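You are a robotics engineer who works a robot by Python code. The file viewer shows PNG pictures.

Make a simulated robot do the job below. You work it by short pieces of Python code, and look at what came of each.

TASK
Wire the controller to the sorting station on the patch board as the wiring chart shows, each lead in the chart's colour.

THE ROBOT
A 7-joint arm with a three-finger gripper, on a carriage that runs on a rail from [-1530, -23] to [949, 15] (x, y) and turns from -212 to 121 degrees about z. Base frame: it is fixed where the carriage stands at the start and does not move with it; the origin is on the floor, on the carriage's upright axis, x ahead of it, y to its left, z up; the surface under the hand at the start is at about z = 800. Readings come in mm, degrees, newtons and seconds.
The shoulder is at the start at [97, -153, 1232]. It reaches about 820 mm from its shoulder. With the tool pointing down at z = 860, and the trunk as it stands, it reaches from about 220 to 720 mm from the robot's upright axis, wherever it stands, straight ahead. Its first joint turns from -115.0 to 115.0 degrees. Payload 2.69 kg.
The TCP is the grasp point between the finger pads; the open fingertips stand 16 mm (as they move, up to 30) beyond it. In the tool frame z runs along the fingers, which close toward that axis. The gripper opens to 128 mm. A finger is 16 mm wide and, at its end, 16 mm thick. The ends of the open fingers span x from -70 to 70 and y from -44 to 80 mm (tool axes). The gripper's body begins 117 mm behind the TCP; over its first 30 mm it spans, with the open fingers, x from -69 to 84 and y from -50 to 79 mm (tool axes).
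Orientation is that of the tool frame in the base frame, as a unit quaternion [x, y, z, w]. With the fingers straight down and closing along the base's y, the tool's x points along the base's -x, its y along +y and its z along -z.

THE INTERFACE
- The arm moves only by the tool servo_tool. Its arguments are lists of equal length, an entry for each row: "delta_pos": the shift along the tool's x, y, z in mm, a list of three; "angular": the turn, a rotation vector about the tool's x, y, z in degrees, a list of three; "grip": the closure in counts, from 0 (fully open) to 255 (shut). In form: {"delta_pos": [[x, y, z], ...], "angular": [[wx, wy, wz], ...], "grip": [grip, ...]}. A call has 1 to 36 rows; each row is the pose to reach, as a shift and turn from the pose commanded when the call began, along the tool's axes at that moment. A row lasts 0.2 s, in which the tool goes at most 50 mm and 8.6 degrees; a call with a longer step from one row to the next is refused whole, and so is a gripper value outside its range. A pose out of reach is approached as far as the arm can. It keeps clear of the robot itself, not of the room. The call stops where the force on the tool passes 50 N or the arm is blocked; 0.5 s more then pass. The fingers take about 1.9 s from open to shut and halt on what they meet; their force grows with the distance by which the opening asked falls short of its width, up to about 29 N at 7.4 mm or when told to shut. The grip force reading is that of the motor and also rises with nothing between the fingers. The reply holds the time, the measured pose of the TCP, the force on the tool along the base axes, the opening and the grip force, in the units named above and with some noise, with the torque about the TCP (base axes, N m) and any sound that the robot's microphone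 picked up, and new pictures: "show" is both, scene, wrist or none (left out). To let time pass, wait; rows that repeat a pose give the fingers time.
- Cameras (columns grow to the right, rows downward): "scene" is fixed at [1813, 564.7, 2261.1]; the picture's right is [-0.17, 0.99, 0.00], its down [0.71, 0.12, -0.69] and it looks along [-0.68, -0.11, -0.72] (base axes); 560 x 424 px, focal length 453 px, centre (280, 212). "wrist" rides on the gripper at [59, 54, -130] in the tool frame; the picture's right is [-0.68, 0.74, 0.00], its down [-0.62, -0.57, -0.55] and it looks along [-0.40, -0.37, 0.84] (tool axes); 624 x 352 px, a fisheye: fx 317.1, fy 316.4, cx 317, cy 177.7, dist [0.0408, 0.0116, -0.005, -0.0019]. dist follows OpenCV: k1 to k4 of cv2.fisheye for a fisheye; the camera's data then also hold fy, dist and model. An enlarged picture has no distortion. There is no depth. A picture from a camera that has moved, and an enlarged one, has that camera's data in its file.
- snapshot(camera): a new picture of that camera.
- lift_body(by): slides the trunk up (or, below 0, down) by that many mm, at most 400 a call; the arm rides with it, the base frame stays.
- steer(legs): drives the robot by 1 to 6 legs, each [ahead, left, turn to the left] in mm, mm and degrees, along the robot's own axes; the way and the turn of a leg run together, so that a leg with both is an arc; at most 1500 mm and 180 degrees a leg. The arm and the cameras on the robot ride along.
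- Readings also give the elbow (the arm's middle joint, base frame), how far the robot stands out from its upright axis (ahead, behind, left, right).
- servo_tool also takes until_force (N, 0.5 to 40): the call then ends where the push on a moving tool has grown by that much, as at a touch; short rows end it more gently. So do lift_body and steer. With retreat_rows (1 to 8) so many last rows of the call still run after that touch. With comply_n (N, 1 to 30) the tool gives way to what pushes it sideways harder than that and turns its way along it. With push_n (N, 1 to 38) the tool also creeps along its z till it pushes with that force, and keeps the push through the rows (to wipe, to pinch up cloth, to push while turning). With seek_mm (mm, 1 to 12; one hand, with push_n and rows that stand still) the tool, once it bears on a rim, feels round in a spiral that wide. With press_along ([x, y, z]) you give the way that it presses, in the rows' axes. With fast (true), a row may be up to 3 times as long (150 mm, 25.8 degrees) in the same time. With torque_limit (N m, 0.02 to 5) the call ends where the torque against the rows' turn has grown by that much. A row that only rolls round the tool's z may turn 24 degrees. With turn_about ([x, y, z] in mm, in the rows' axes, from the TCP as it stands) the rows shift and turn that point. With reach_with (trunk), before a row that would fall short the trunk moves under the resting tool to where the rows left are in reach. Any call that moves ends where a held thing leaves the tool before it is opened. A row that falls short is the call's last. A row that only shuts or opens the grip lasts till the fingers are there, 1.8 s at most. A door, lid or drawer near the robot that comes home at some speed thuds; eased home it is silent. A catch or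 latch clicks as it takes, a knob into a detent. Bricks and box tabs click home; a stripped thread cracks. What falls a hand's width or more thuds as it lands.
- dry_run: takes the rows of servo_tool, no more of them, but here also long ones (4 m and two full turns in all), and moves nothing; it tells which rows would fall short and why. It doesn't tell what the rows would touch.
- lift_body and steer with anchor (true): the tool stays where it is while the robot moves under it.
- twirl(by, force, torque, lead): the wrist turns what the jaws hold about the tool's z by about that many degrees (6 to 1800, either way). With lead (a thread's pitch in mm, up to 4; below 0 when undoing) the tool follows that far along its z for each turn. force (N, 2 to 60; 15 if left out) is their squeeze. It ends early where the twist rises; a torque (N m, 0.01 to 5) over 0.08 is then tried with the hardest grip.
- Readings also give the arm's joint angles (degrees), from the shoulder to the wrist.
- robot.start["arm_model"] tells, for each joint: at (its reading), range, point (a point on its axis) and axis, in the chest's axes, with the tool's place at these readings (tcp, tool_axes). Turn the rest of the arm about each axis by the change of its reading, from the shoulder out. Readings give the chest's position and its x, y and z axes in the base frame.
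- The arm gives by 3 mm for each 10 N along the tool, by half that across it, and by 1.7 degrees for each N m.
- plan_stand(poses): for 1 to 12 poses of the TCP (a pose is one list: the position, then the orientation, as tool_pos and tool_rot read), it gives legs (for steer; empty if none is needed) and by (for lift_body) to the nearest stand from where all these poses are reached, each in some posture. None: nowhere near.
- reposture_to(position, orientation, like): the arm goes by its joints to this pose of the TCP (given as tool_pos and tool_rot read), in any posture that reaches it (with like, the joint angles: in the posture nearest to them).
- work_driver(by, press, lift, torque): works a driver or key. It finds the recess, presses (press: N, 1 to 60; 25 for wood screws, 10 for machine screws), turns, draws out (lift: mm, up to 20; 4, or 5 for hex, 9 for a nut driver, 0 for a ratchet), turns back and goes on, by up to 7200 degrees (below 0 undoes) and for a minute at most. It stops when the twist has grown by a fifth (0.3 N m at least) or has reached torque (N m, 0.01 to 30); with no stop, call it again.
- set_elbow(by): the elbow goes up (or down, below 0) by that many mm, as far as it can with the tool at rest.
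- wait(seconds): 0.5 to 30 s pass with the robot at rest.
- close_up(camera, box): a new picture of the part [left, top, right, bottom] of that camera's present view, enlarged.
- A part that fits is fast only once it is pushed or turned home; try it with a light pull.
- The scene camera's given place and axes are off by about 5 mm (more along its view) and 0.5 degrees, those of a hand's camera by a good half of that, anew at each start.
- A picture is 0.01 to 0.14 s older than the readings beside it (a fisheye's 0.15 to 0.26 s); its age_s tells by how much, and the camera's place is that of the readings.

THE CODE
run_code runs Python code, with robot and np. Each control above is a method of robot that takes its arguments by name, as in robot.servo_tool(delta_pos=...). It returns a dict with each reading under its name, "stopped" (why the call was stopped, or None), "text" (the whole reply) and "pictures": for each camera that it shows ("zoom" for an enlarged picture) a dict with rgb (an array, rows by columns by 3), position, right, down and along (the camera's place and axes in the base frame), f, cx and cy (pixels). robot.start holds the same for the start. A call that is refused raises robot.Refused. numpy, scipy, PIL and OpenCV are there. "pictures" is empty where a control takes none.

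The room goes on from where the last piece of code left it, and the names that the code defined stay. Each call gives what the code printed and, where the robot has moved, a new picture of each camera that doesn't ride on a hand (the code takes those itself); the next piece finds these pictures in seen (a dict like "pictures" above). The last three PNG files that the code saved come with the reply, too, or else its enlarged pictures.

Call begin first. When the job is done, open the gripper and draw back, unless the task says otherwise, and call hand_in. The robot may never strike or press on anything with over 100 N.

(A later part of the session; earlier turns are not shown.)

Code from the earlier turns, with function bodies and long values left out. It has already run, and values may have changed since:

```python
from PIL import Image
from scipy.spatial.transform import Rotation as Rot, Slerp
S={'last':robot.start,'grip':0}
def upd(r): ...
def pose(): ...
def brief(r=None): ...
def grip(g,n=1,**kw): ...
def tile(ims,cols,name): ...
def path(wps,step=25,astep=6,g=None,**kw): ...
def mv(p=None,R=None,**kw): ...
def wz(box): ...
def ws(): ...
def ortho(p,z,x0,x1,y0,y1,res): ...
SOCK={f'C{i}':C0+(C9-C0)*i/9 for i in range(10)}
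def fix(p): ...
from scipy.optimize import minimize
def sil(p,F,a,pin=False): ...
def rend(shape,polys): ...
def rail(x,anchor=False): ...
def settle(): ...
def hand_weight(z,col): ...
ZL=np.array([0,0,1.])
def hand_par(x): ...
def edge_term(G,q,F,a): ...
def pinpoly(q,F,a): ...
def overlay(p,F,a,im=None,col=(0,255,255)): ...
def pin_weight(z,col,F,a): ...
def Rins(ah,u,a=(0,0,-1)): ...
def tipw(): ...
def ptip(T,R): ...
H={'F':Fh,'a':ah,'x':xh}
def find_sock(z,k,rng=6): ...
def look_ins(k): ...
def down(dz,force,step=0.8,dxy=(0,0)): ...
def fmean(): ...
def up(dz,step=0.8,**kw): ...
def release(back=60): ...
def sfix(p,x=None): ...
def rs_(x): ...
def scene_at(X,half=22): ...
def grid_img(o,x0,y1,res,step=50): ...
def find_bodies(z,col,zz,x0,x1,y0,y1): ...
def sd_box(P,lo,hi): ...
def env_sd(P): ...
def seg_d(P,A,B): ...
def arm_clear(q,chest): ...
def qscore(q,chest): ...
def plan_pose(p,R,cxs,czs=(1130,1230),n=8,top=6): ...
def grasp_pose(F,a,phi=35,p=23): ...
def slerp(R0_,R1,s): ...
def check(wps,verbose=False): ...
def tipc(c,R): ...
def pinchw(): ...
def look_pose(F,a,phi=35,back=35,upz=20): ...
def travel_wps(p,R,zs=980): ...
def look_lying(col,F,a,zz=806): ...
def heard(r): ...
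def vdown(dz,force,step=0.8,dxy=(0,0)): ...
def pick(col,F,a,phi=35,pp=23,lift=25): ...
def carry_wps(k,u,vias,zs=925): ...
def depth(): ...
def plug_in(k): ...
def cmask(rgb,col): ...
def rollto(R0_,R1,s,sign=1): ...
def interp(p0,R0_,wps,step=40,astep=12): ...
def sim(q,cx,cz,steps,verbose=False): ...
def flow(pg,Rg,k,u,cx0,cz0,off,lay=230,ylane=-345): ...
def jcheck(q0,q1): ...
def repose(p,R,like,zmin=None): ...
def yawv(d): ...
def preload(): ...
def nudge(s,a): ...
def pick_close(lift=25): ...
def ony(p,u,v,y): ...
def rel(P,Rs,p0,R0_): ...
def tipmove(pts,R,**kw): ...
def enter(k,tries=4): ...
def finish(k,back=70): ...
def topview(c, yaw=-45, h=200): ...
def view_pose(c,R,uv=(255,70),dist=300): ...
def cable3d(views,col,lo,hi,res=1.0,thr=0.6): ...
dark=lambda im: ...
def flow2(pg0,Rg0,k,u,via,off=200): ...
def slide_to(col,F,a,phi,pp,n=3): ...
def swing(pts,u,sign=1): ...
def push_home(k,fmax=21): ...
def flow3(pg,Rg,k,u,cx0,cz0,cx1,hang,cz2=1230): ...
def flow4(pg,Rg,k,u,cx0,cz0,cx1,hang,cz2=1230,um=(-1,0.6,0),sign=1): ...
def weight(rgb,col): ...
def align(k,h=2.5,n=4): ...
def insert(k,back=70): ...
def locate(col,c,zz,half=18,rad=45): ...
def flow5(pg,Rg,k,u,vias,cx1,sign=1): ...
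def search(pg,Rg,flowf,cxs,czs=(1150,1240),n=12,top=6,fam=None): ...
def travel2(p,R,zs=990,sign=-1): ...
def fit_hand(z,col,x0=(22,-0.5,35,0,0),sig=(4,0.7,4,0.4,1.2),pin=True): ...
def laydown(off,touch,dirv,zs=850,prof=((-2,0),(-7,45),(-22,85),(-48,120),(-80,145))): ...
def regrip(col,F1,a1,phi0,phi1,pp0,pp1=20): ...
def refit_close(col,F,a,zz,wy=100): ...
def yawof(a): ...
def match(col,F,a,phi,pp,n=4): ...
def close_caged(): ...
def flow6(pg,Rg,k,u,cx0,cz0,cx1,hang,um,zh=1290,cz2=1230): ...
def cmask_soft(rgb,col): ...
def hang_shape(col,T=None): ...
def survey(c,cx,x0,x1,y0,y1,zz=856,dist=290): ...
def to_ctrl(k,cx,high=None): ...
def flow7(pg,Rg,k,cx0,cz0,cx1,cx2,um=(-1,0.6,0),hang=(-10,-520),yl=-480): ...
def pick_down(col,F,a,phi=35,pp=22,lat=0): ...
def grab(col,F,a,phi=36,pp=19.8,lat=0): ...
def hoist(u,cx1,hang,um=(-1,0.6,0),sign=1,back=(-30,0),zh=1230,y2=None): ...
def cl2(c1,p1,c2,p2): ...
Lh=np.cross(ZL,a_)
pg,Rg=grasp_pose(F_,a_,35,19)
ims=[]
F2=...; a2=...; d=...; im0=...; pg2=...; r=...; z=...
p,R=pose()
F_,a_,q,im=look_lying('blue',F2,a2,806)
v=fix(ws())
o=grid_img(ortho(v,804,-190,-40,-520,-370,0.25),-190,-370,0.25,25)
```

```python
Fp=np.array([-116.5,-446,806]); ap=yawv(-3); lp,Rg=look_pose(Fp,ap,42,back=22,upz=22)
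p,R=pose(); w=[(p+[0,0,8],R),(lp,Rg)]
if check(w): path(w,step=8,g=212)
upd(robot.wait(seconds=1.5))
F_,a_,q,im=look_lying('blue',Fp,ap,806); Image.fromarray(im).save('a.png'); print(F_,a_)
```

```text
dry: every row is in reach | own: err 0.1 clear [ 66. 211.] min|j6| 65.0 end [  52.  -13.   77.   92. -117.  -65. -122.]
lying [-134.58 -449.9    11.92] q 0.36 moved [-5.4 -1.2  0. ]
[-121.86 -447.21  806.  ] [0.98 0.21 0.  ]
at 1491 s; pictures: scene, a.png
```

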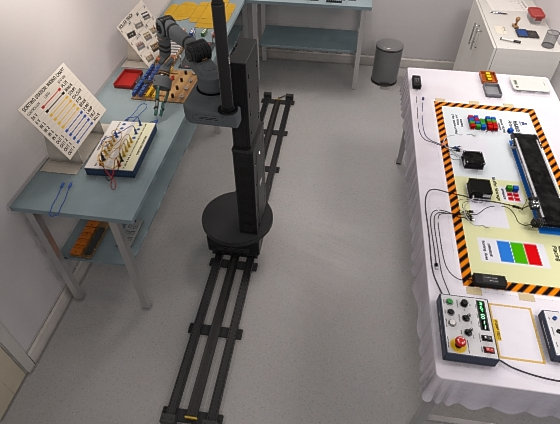

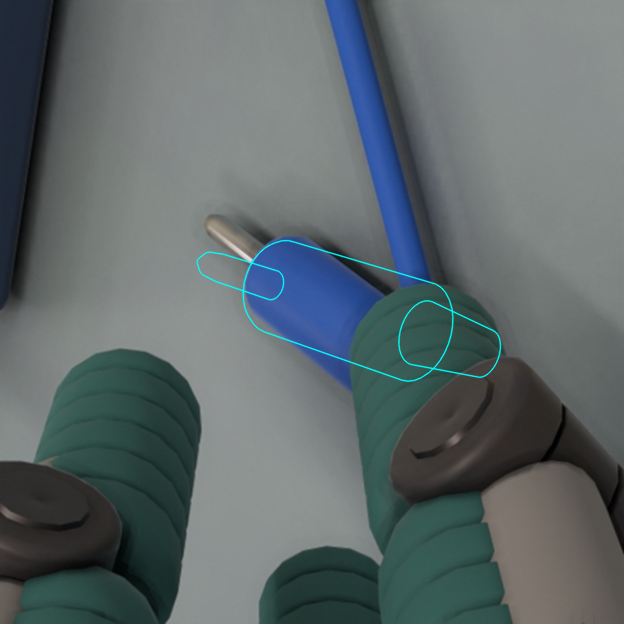

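```python
p,R=pose(); mv(p+[-14,-5,0],R,step=5)
F_,a_,q,im=look_lying('blue',np.array([-119,-447,806.]),yawv(-3),806); Image.fromarray(im).save('a.png'); print(F_,a_)
```

```text
lying [-136.45 -450.14   -3.89] q 0.83 moved [-4.5 -4.   0. ]
[-123.48 -451.02  806.  ] [ 1.   -0.07  0.  ]
at 1492 s; pictures: scene, a.png
```

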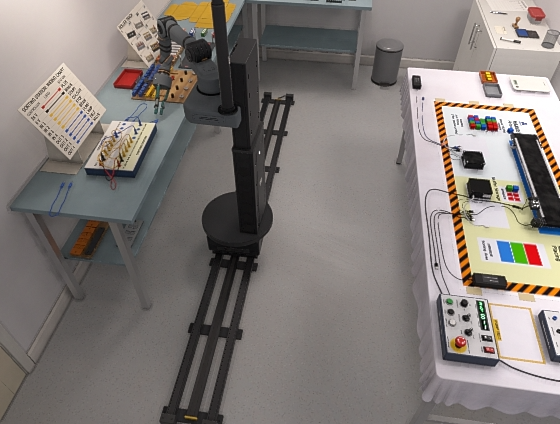

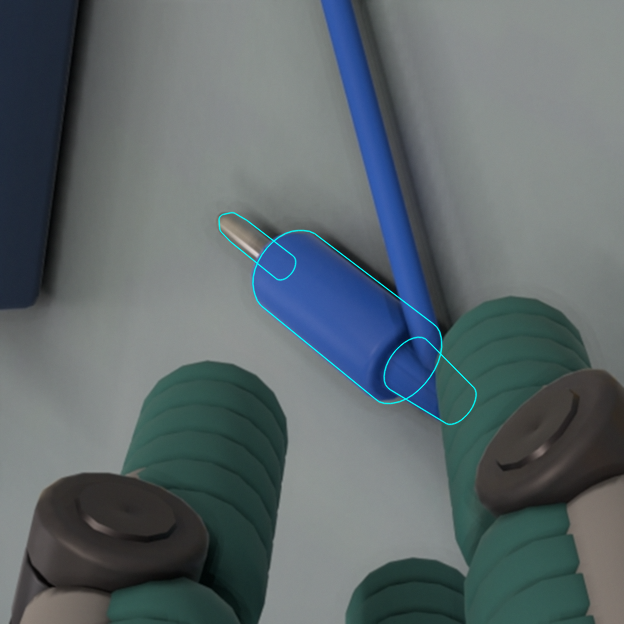

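```python
Lh=np.cross(ZL,a_)
pg,Rg=grasp_pose(F_,a_,42,20)
path([(pg+[0,0,22],Rg)],step=10,g=212); mv(pg+[0,0,15],Rg,step=4,until_force=5)
F2,a2,q,z,im0=refit_close('blue',F_,a_,806); pg2,_=grasp_pose(F2,a_,42,2); d=pg2+Lh*1.2-z['tcp']; print(q,d.round(1),(F2-F_).round(1))
p,R=pose(); mv(p+[d[0],d[1],0],Rg,step=4); settle()
r=vdown(20,3.5,0.9); print(bool(r['stopped']),pose()[0][2]-pg[2],fmean())
z0=wz([260,80,400,220]); z=fix(z0); tile([im0,overlay(z,F2,a_)],2,'a.png'); print((grasp_pose(F2,a_,42,2)[0]-z['tcp']).round(1))
```

```text
0.95285887 [ 19.9   1.  -14.4] [1.4 2.1 0. ]
True 1.0543924071718038 [ 0.25 -0.35  0.42]
[ 0.3 -2.7 -0.8]
at 1502 s; pictures: scene, a.png
```

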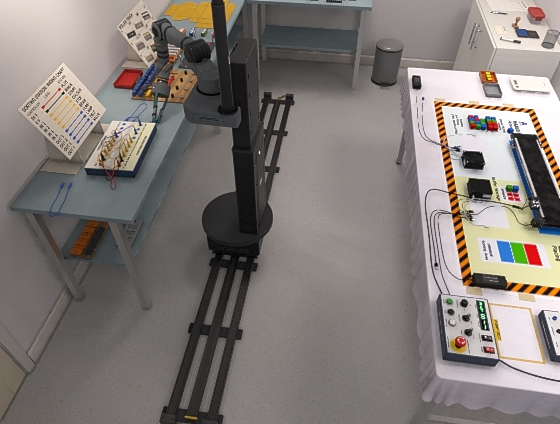

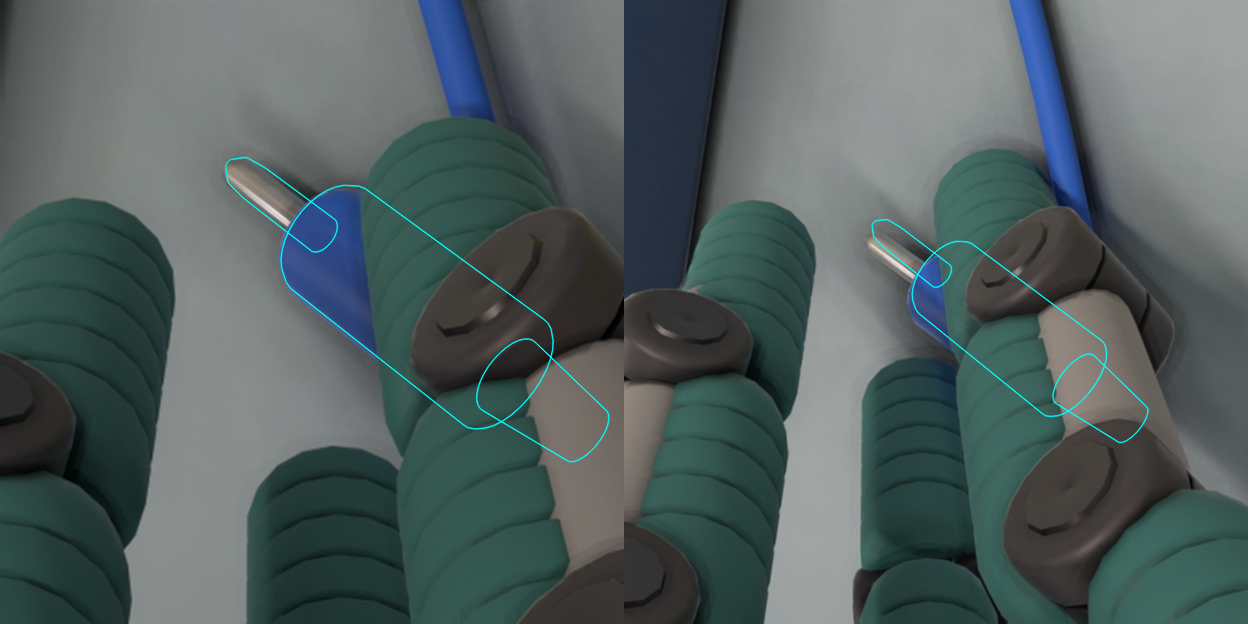

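```python
grip(219,1); vdown(3,4,0.5); preload(); r=grip(255,2); print(r['grip_width'],r['grip_force'])
p,R=pose(); mv(p+[0,0,12],R,step=4); settle(); brief()
Image.fromarray(wz([260,80,400,220])['rgb']).save('a.png')
```

```text
16.4 28.8
t 1507.6 pos [-139.0, -447.9, 840.1] rot [0.873, -0.267, 0.398, -0.092] F [-0.2, 0.0, 0.0] w 16.4 gf 28.9 J [50.2, -14.9, 77.6, 97.5, -110.2, -59.5, -128.7] stop None
at 1508 s; pictures: scene, a.png
```

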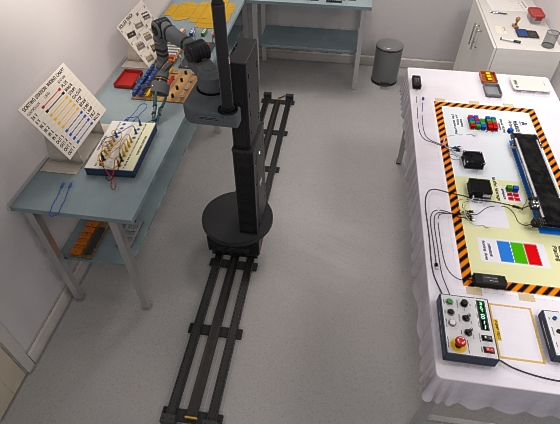

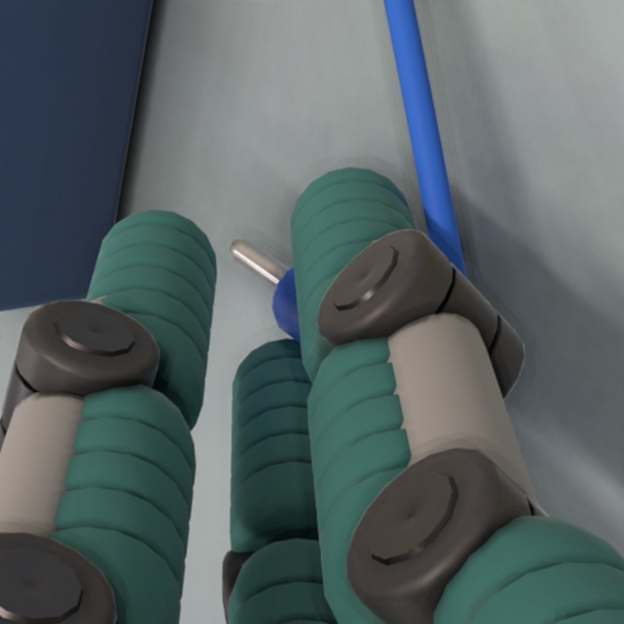

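```python
a1=yawv(24); F1=np.array([-96,-373,806.])
Fr=regrip('blue',F1,a1,42,35,2,pp1=19.8); print(Fr); brief()
tile([H['im0'],wz([230,0,430,200])['rgb']],2,'a.png')
```

```text
dry: every row is in reach | own: err 0.0 clear [ 45. 197.] min|j6| 61.0 end [  46.  -14.   87.   79. -129.  -78. -120.]
set [ 0.3  0.4 -0.1] True
q 0.88 along -2.1 lat -1.0 dz -1.9 yaw 24.8
q 0.86 along -3.0 lat -1.0 dz -1.3 yaw 24.7
q 0.88 along -2.4 lat -1.2 dz -1.2 yaw 24.9
[-102.52 -374.62  806.  ]
t 1519.6 pos [-135.4, -389.3, 831.3] rot [0.886, -0.044, 0.411, -0.21] F [1.6, 0.1, 3.5] w 20.3 gf 0.2 J [46.2, -14.0, 87.4, 78.4, -129.2, -79.6, -119.2] stop None
at 1520 s; pictures: scene, a.png
```

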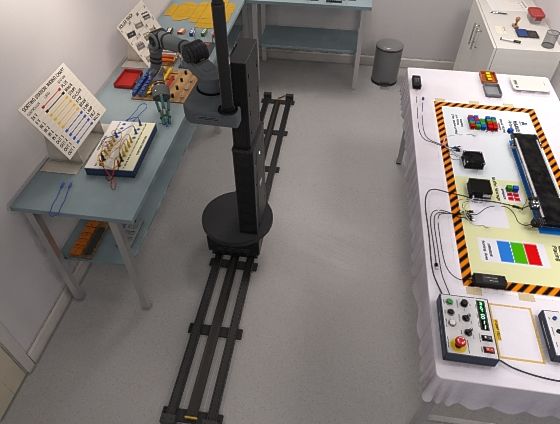

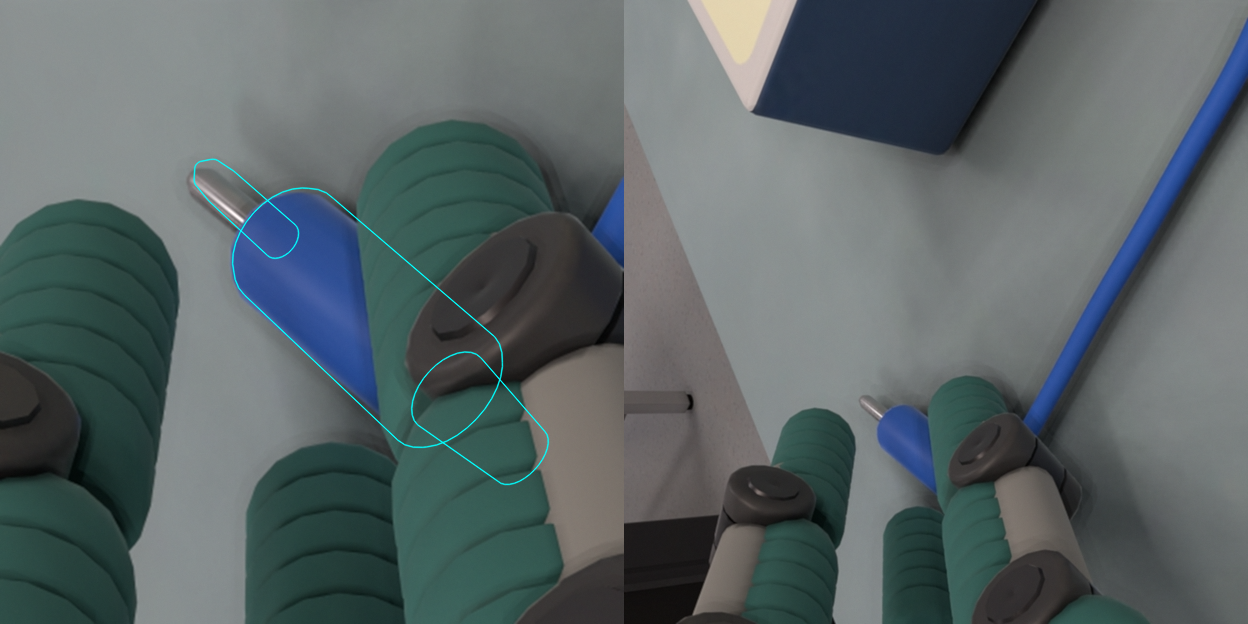

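```python
up(5); settle()
F2,a2,q,z,im=refit_close('blue',Fr,a1,806); pg2,Rg=grasp_pose(F2,a1,35,20.2); d=pg2-z['tcp']; print(round(q,2),d@a1,d@np.cross(ZL,a1),d[2])
p,R=pose(); mv(p+a1*(d@a1),Rg,step=2); r=vdown(8,4,0.7); grip(219,1); vdown(3,4,0.5); preload()
F2,a2,q,z,im=refit_close('blue',F2,a1,806); pg2,Rg=grasp_pose(F2,a1,35,19.8); d=pg2-z['tcp']; print(round(q,2),d@a1,d@np.cross(ZL,a1),d[2],S['last']['wrist_force'])
H['im0']=im; Image.fromarray(im).save('a.png')
```

```text
0.91 -5.043572874070263 -0.1655754360756043 -6.078915867562046
0.67 4.500845254917317 3.7125866919860253 0.3140865476110548 [-2.1, -0.1, 5.6]
at 1531 s; pictures: scene, a.png
```

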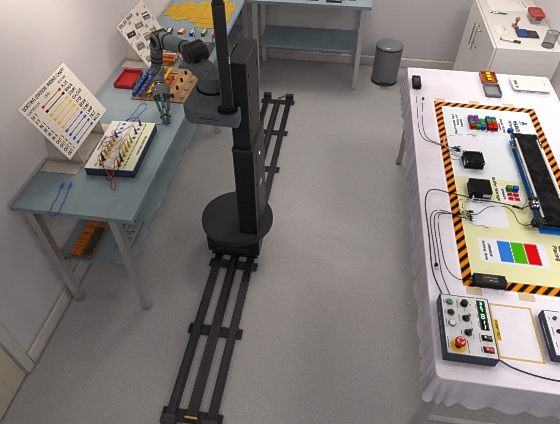

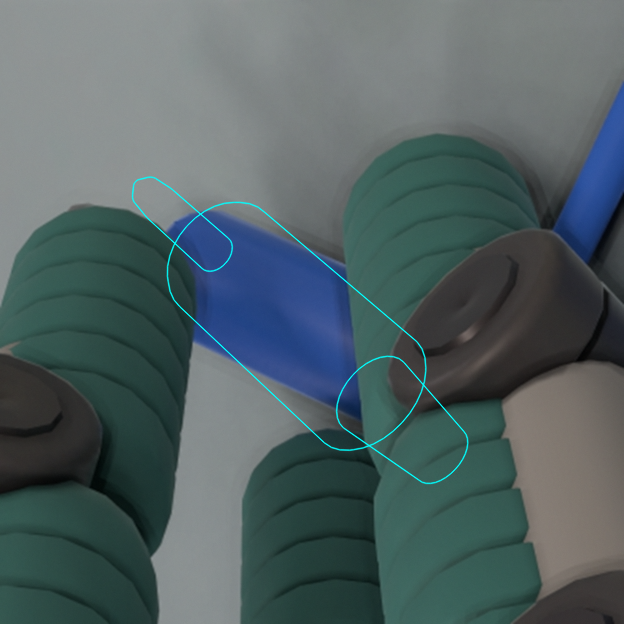

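```python
up(2.5); grip(213,2); up(2); settle(); upd(robot.wait(seconds=0.6))
F3_,a3_,q,z,im=refit_close('blue',F2,a1,806,0.3); pg2,Rg=grasp_pose(F3_,a3_,35,19.8); d=pg2-z['tcp']; print(round(q,2),d@a3_,d@np.cross(ZL,a3_),d[2],yawof(a3_))
tile([im,wz([230,0,430,200])['rgb']],2,'a.png')
```

```text
0.96 5.0308743766618855 -5.944685531213682 -3.024578290776617 35.97994765694369
at 1535 s; pictures: scene, a.png
```

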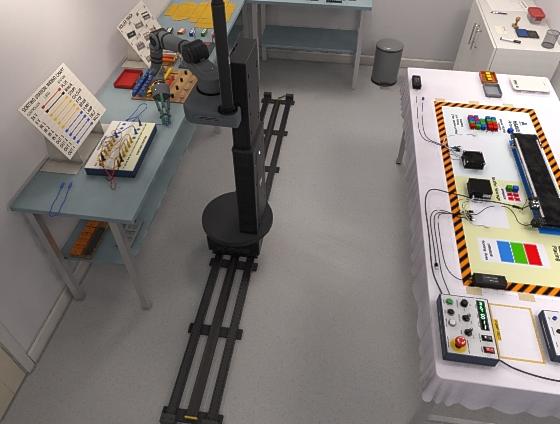

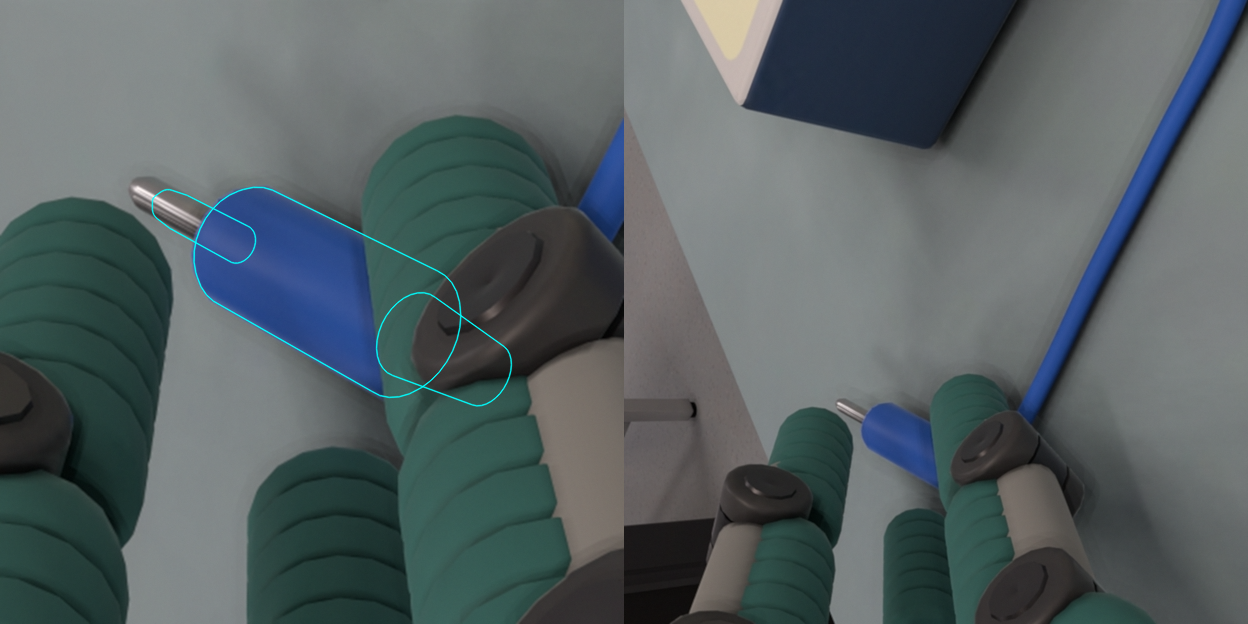

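```python
def fit3(col,F,a):
    settle(); z0=wz([278,95,368,185]); z=fix(z0); W=hand_weight(z0,col)
    def par(x):
        y_,pt=np.radians(x[2]),np.radians(x[3]); a_=np.array([np.cos(y_)*np.cos(pt),np.sin(y_)*np.cos(pt),np.sin(pt)])
        return np.array([x[0],x[1],800+6*np.cos(pt)+13*abs(np.sin(pt))])+a_*13,a_
    ims=[];c=F-a*13
    for pt in (0,8,16):
        def cost(x): return -(rend(W.shape,sil(z,*par(np.r_[x,pt])))*W).sum()
        xs=np.r_[c[:2],yawof(a)]
        s=minimize(cost,xs,method='Nelder-Mead',options=dict(initial_simplex=np.vstack([xs,xs+np.diag([2,2,4])]),xatol=0.05,fatol=1))
        F2,a2=par(np.r_[s.x,pt]); d=grasp_pose(np.r_[F2[:2],806],yawv(s.x[2]),35,19.8)[0]-z['tcp']; a0=yawv(s.x[2])
        print(pt,s.x.round(1),round(s.fun),'along',round(d@a0,1),'lat',round(d@np.cross(ZL,a0),1),'dz',round(d[2],1)); ims.append(overlay(z,F2,a2)[80:480,60:560])
    return ims
i1=fit3('blue',F3_,a3_); up(4); upd(robot.wait(seconds=0.8)); i2=fit3('blue',F3_,a3_); tile(i1+i2,3,'a.png')
```

```text
0 [-113.4 -376.6   36. ] -20522 along 5.0 lat -5.9 dz -3.0
8 [-115.9 -379.3   33.1] -20106 along 1.6 lat -5.3 dz -3.0
16 [-118.  -381.8   29. ] -19609 along -1.4 lat -4.5 dz -3.0
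0 [-117.2 -382.7   32.3] -11287 along 0.0 lat -6.8 dz -5.5
8 [-119.6 -385.1   26.8] -11027 along -2.8 lat -5.5 dz -5.5
16 [-121.5 -387.3   22. ] -10729 along -5.4 lat -4.8 dz -5.5
at 1538 s; pictures: scene, a.png
```

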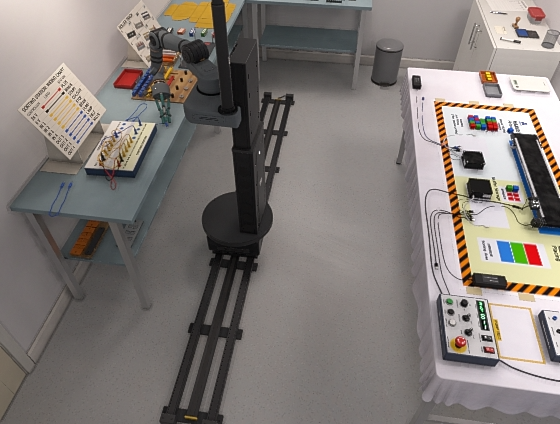

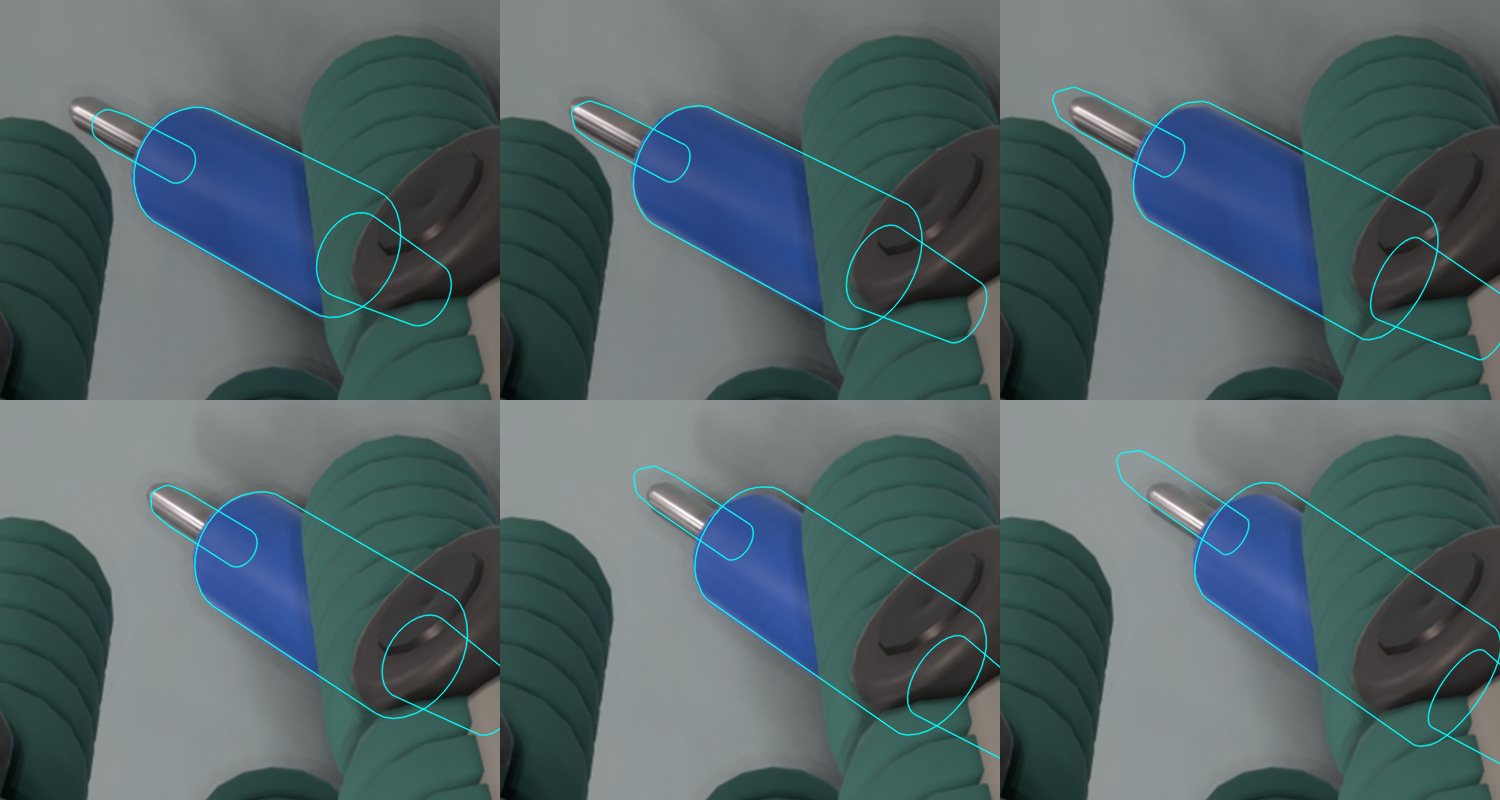

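```python
Fq,aq,dy,al=match('blue',np.r_[-117.2+13*np.cos(np.radians(32.3)),-382.7+13*np.sin(np.radians(32.3)),806],yawv(32.3),35,14,n=3)
r=vdown(6,4,0.7); grip(219,1); vdown(3,4,0.5); preload(); H['pp']=15; ok=pick_close(12); print(ok); brief()
```

```text
q 0.92 along 5.8 lat -6.6 dz -5.5 yaw 31.8 mismatch 8.0
q 0.96 along 0.5 lat 0.4 dz -3.2 yaw 31.6 mismatch -0.3
closed w 15.8 29.0 [0.7, 0.3, 3.5]
lifted w 15.8
(body-only fit)
hand [17.95 -1.02 35.51  0.04  0.87] 0.95
True
t 1548.0 pos [-133.8, -393.5, 842.4] rot [0.887, 0.014, 0.395, -0.237] F [-0.7, 0.2, -0.2] w 15.8 gf 28.6 J [43.5, -14.7, 86.6, 75.1, -131.4, -84.7, -116.4] stop None
at 1548 s; pictures: scene, a.png
```

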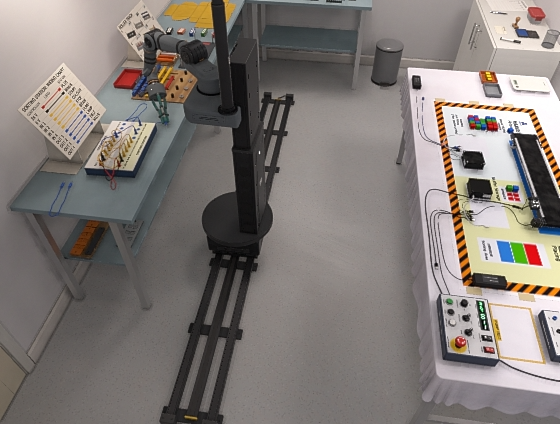

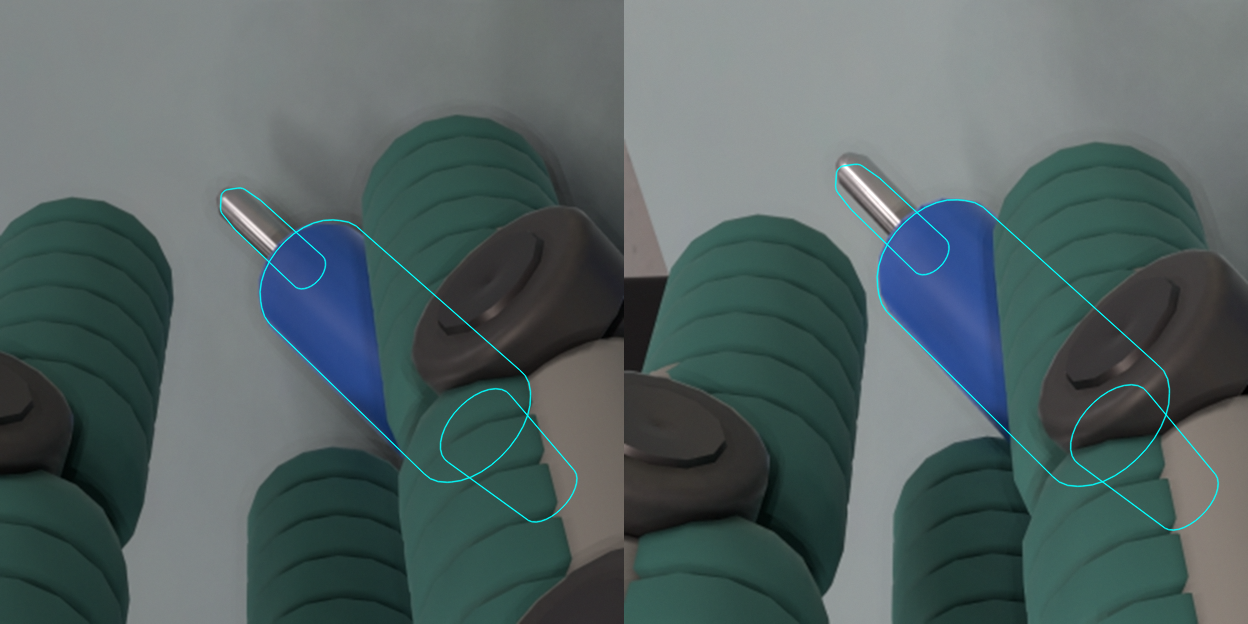

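```python
a1=yawv(42); F1=np.array([-68,-350,806.])
Fr=regrip('blue',F1,a1,35,35,17,pp1=19.8); print(Fr); brief()
tile([H['im0'],ws()['rgb']],2,'a.png')
```

```text
dry: every row is in reach | own: err 0.2 clear [ 78. 211.] min|j6| 79.0 end [  40.  -20.   88.   78. -134.  -80. -120.]
set [ 0.8 -0.6  0.1] True
q 0.95 along -0.7 lat -0.6 dz -3.7 yaw 41.6
q 0.94 along 1.0 lat -2.4 dz -2.3 yaw 41.6
[ -66.34 -351.11  806.  ]
t 1556.5 pos [-96.6, -377.1, 830.5] rot [0.881, 0.092, 0.376, -0.273] F [0.3, -0.1, -0.6] w 20.4 gf 0.1 J [40.2, -19.2, 87.7, 77.7, -134.2, -81.4, -119.9] stop None
at 1556 s; pictures: scene, a.png
```

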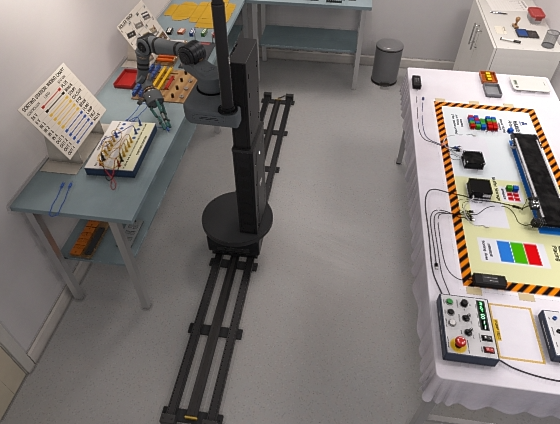

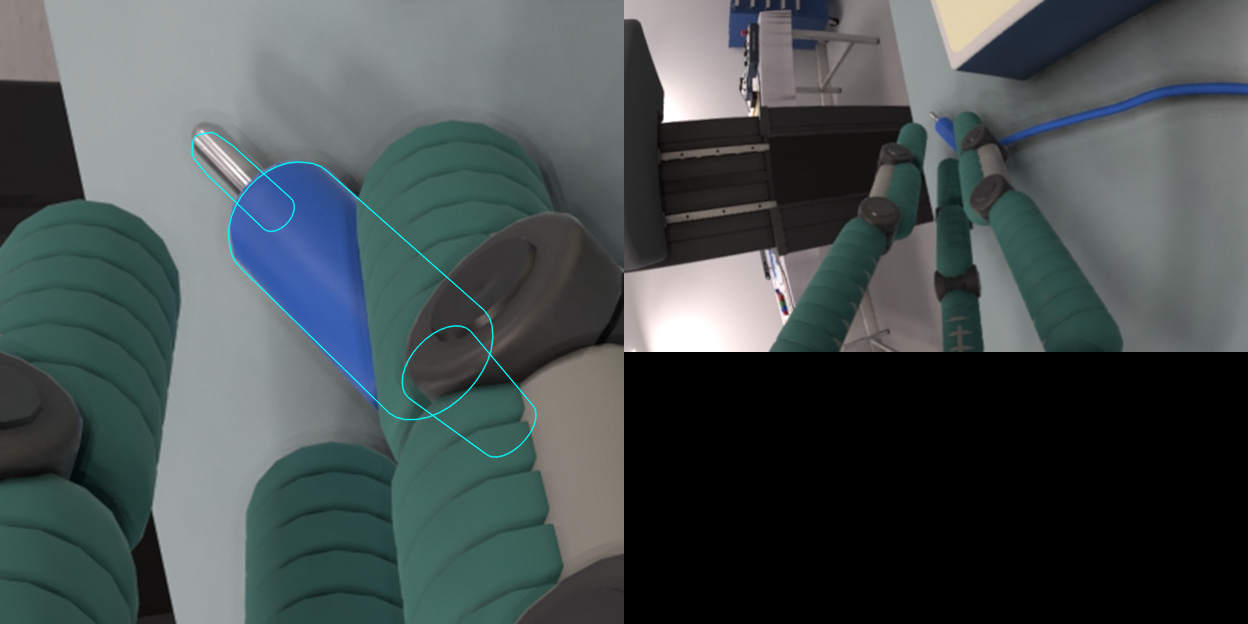

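```python
r=vdown(5,4,0.7); grip(219,1); vdown(3,4,0.5); preload()
F2,a2,q,z,im=refit_close('blue',Fr,a1,806); pg2,Rg=grasp_pose(F2,a1,35,19.8); d=pg2-z['tcp']; print(round(q,2),d@a1,d@np.cross(ZL,a1),d[2],S['last']['wrist_force'])
if abs(d@a1+0.4)>1.5:
    nudge(d@a1+0.4,a1); F2,a2,q,z,im=refit_close('blue',F2,a1,806); pg2,Rg=grasp_pose(F2,a1,35,19.8); d=pg2-z['tcp']; print(round(q,2),d@a1,d@np.cross(ZL,a1),d[2])
H['im0']=im; H['pp']=21
if -2<d@a1<1.2: print(pick_close())
else: Image.fromarray(im).save('a.png')
```

```text
0.94 -0.485165842165108 -0.5310713408650928 0.08272996471112037 [-0.3, -0.2, 5.3]
closed w 15.6 29.0 [0.2, -0.8, 1.5]
lifted w 15.6
hand [20.58 -0.47 35.9  -0.08  1.27] 0.94
True
at 1565 s; pictures: scene, a.png
```

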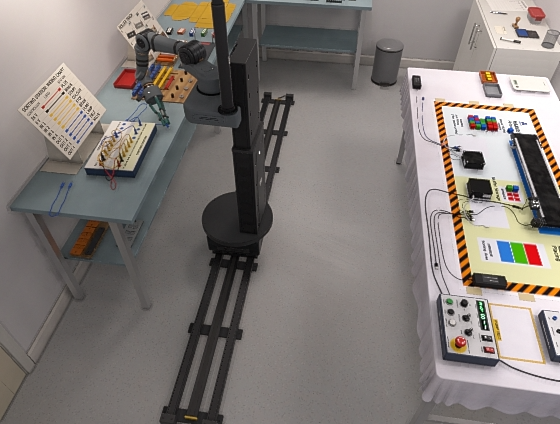

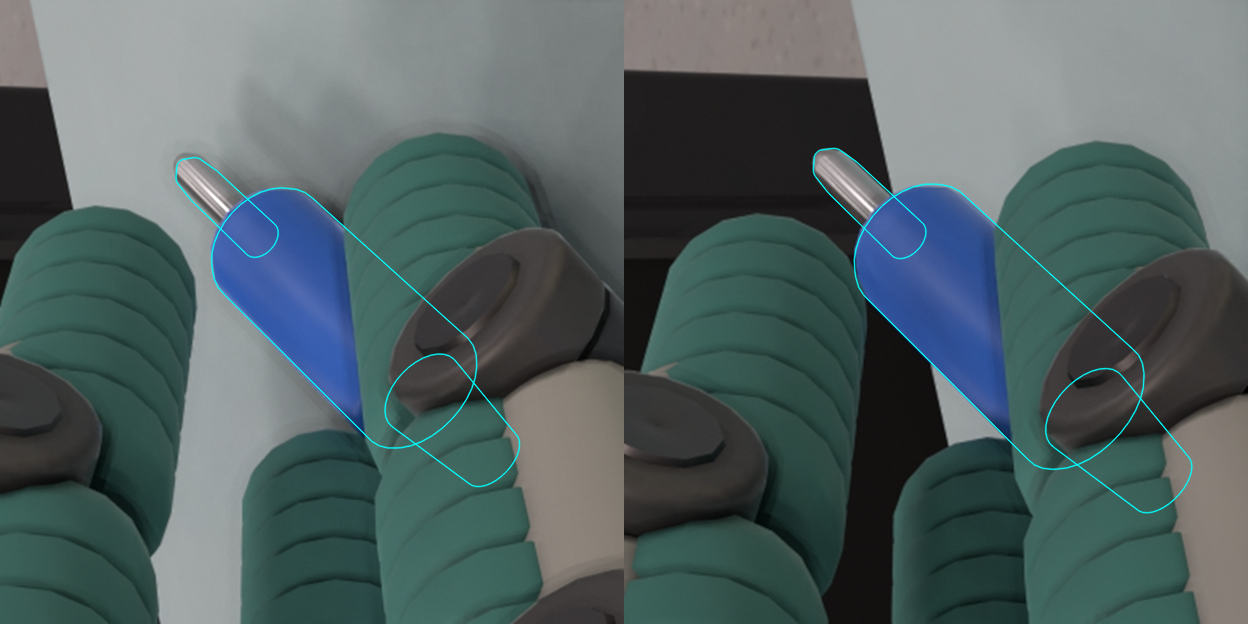

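```python
p,R=pose(); T=tipw(); Rz=Rot.from_euler('z',-35,degrees=True).as_matrix()@R
w=[ptip(T+[-15,0,50],R),ptip([-90,-410,960],Rz)]
if check(w): path(w,step=12,astep=5)
im1=scene_at([-40,-500,880],30)['rgb']
ok=to_ctrl('C7',170,high=[165,-545,1030]); print(ok,tipw())
tile([im1,scene_at(np.array([60,-520,890]),34)['rgb']],2,'a.png'); Image.fromarray(ws()['rgb']).save('b.png')
```

```text
dry: every row is in reach | own: err 0.0 clear [113. 172.] min|j6| 82.0 end [  50.  -13.   58.  104. -119.  -82. -113.]
dry: every row is in reach | own: err 0.2 clear [193. 118.] min|j6| 65.0 end [  25.   -7.   30.  108. -120.  -71.   94.]
dry: every row is in reach | own: err 0.0 clear [162. 180.] min|j6| 70.0 end [  31.   -2.   67.   79. -124.  -70.   82.]
t 1585.1 pos [24.8, -571.9, 909.7] rot [0.252, 0.918, 0.068, 0.297] F [0.6, 0.2, -0.4] w 15.6 gf 29.0 J [31.1, -1.5, 66.5, 79.6, -124.3, -68.7, 82.2] stop None
True [  48.14 -572.57  856.32]
at 1585 s; pictures: scene, a.png, b.png
```

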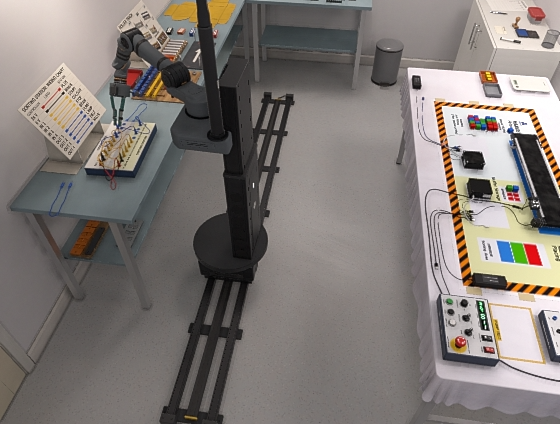

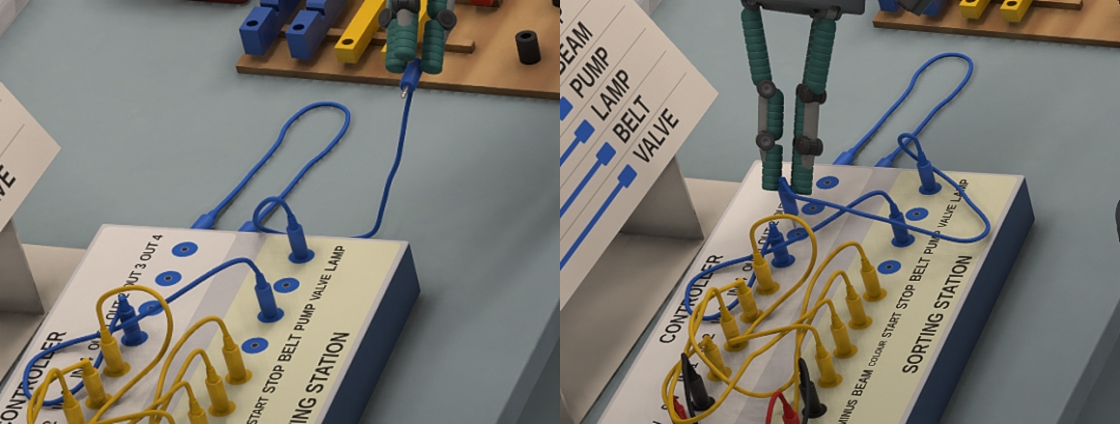

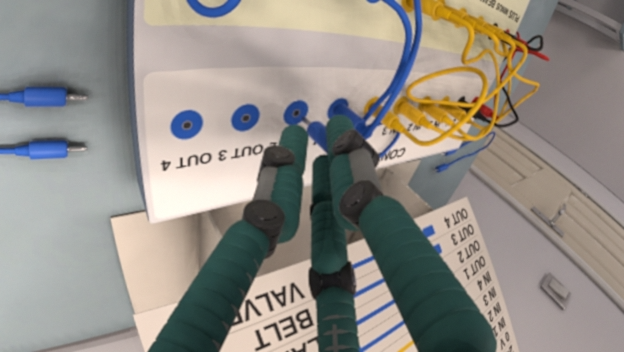

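```python
Ri=H['R']; K=SOCK['C7']
tipmove([K+[-5,0,60],[60,-520,1000],[30,-430,1030]],Ri,step=12)
rail(30); print(tipw())
r=tipmove([[-150,-470,1020],[-150,-550,1020]],Ri,step=10); settle()
im1=scene_at([-40,-500,920],30)['rgb']
r=tipmove([[-70,-600,1030],[10,-590,1040]],Ri,step=10); settle(); brief()
tile([im1,scene_at([0,-520,920],30)['rgb']],2,'a.png')
```

```text
dry: every row is in reach | own: err 0.0 clear [176. 133.] min|j6| 72.0 end [  39.    2.   27.  115. -128.  -79.   82.]
[-112.52 -432.78 1030.6 ]
dry: every row is in reach | own: err 0.1 clear [329. 161.] min|j6| 83.0 end [  36.    0.   47.   76. -121.  -97.  101.]
dry: every row is in reach | own: err 0.0 clear [252. 213.] min|j6| 81.0 end [  25.   -6.   37.   92. -120.  -81.  104.]
t 1600.4 pos [-12.8, -590.7, 1092.9] rot [0.251, 0.917, 0.066, 0.303] F [0.4, 0.3, -0.8] w 15.6 gf 28.9 J [24.5, -5.9, 37.3, 91.2, -119.7, -80.9, 104.4] stop None
at 1600 s; pictures: scene, a.png
```

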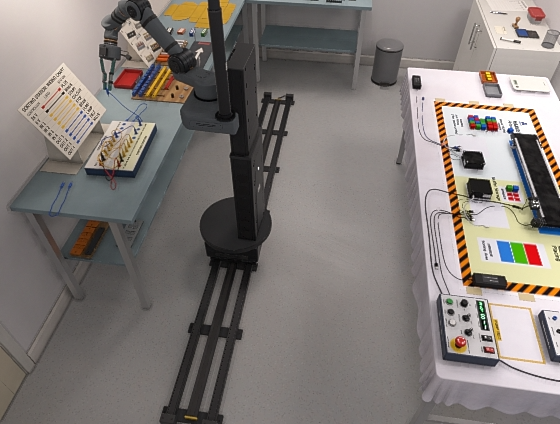

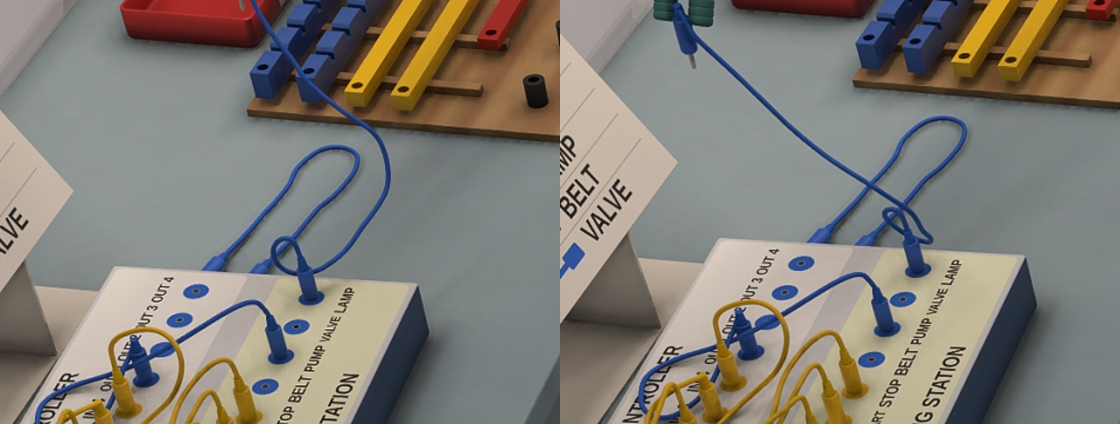

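```python
rail(200); print(tipw()); r=tipmove([[215,-560,1030]],Ri,step=6); settle(); brief()
im1=scene_at([80,-520,940],36)['rgb']; print(fmean())
tile([im1,ws()['rgb']],2,'a.png')
```

```text
[ 177.18 -589.43 1039.97]
dry: every row is in reach | own: err 0.0 clear [258. 176.] min|j6| 71.0 end [  23.   -8.   32.  105. -120.  -71.   97.]
t 1605.0 pos [193.8, -559.8, 1083.0] rot [0.251, 0.918, 0.066, 0.301] F [-0.9, -0.1, -0.3] w 15.6 gf 28.8 J [23.0, -7.9, 31.9, 104.7, -119.4, -71.2, 97.3] stop None
[-0.75  0.28 -1.03]
at 1606 s; pictures: scene, a.png
```

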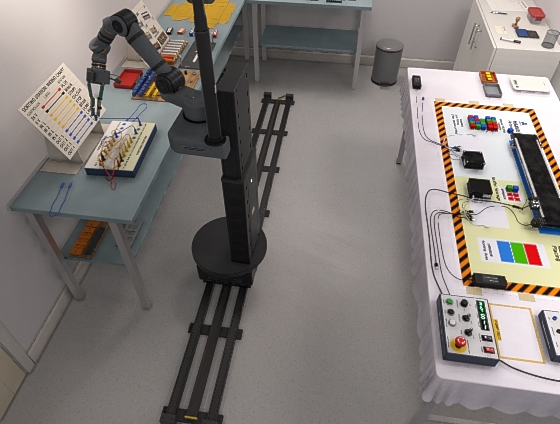

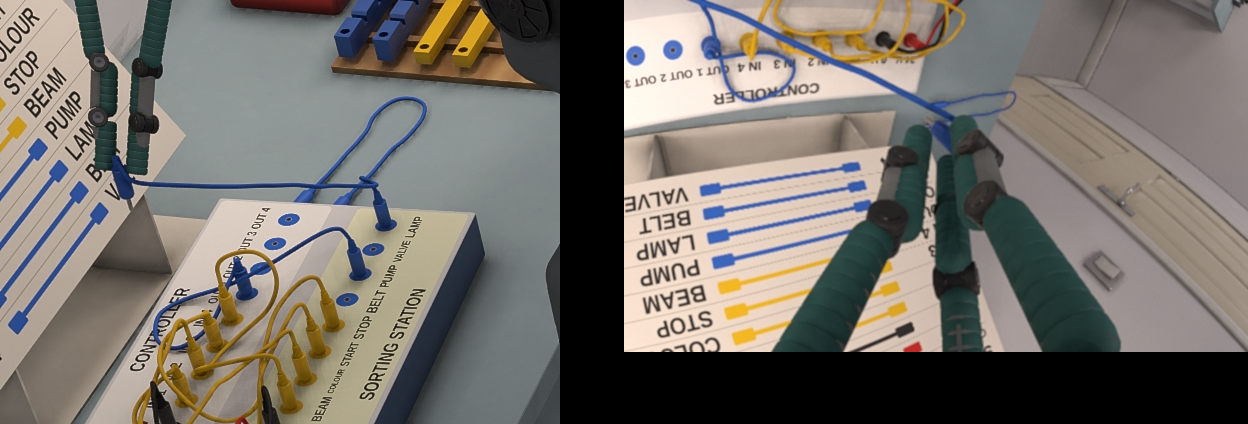

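```python
tipmove([[190,-585,985],[140,-595,965]],Ri,step=8); settle(); im1=scene_at([60,-520,900],30)['rgb']; w1=ws()['rgb']
tipmove([[90,-590,945],[45,-580,915]],Ri,step=8); settle(); im2=scene_at([60,-520,900],30)['rgb']; w2=ws()['rgb']
tile([im1,im2,w1,w2],2,'a.png'); brief()
```

```text
dry: every row is in reach | own: err 0.0 clear [202. 190.] min|j6| 70.0 end [  27.   -4.   50.   87. -121.  -75.   95.]
dry: every row is in reach | own: err 0.0 clear [188. 222.] min|j6| 77.0 end [  32.   -0.   62.   72. -124.  -82.   92.]
t 1613.1 pos [21.1, -579.4, 967.8] rot [0.25, 0.918, 0.07, 0.299] F [-0.1, 0.3, -0.3] w 15.6 gf 29.0 J [32.1, -0.3, 62.5, 71.4, -123.9, -82.9, 92.9] stop None
at 1613 s; pictures: scene, a.png
```

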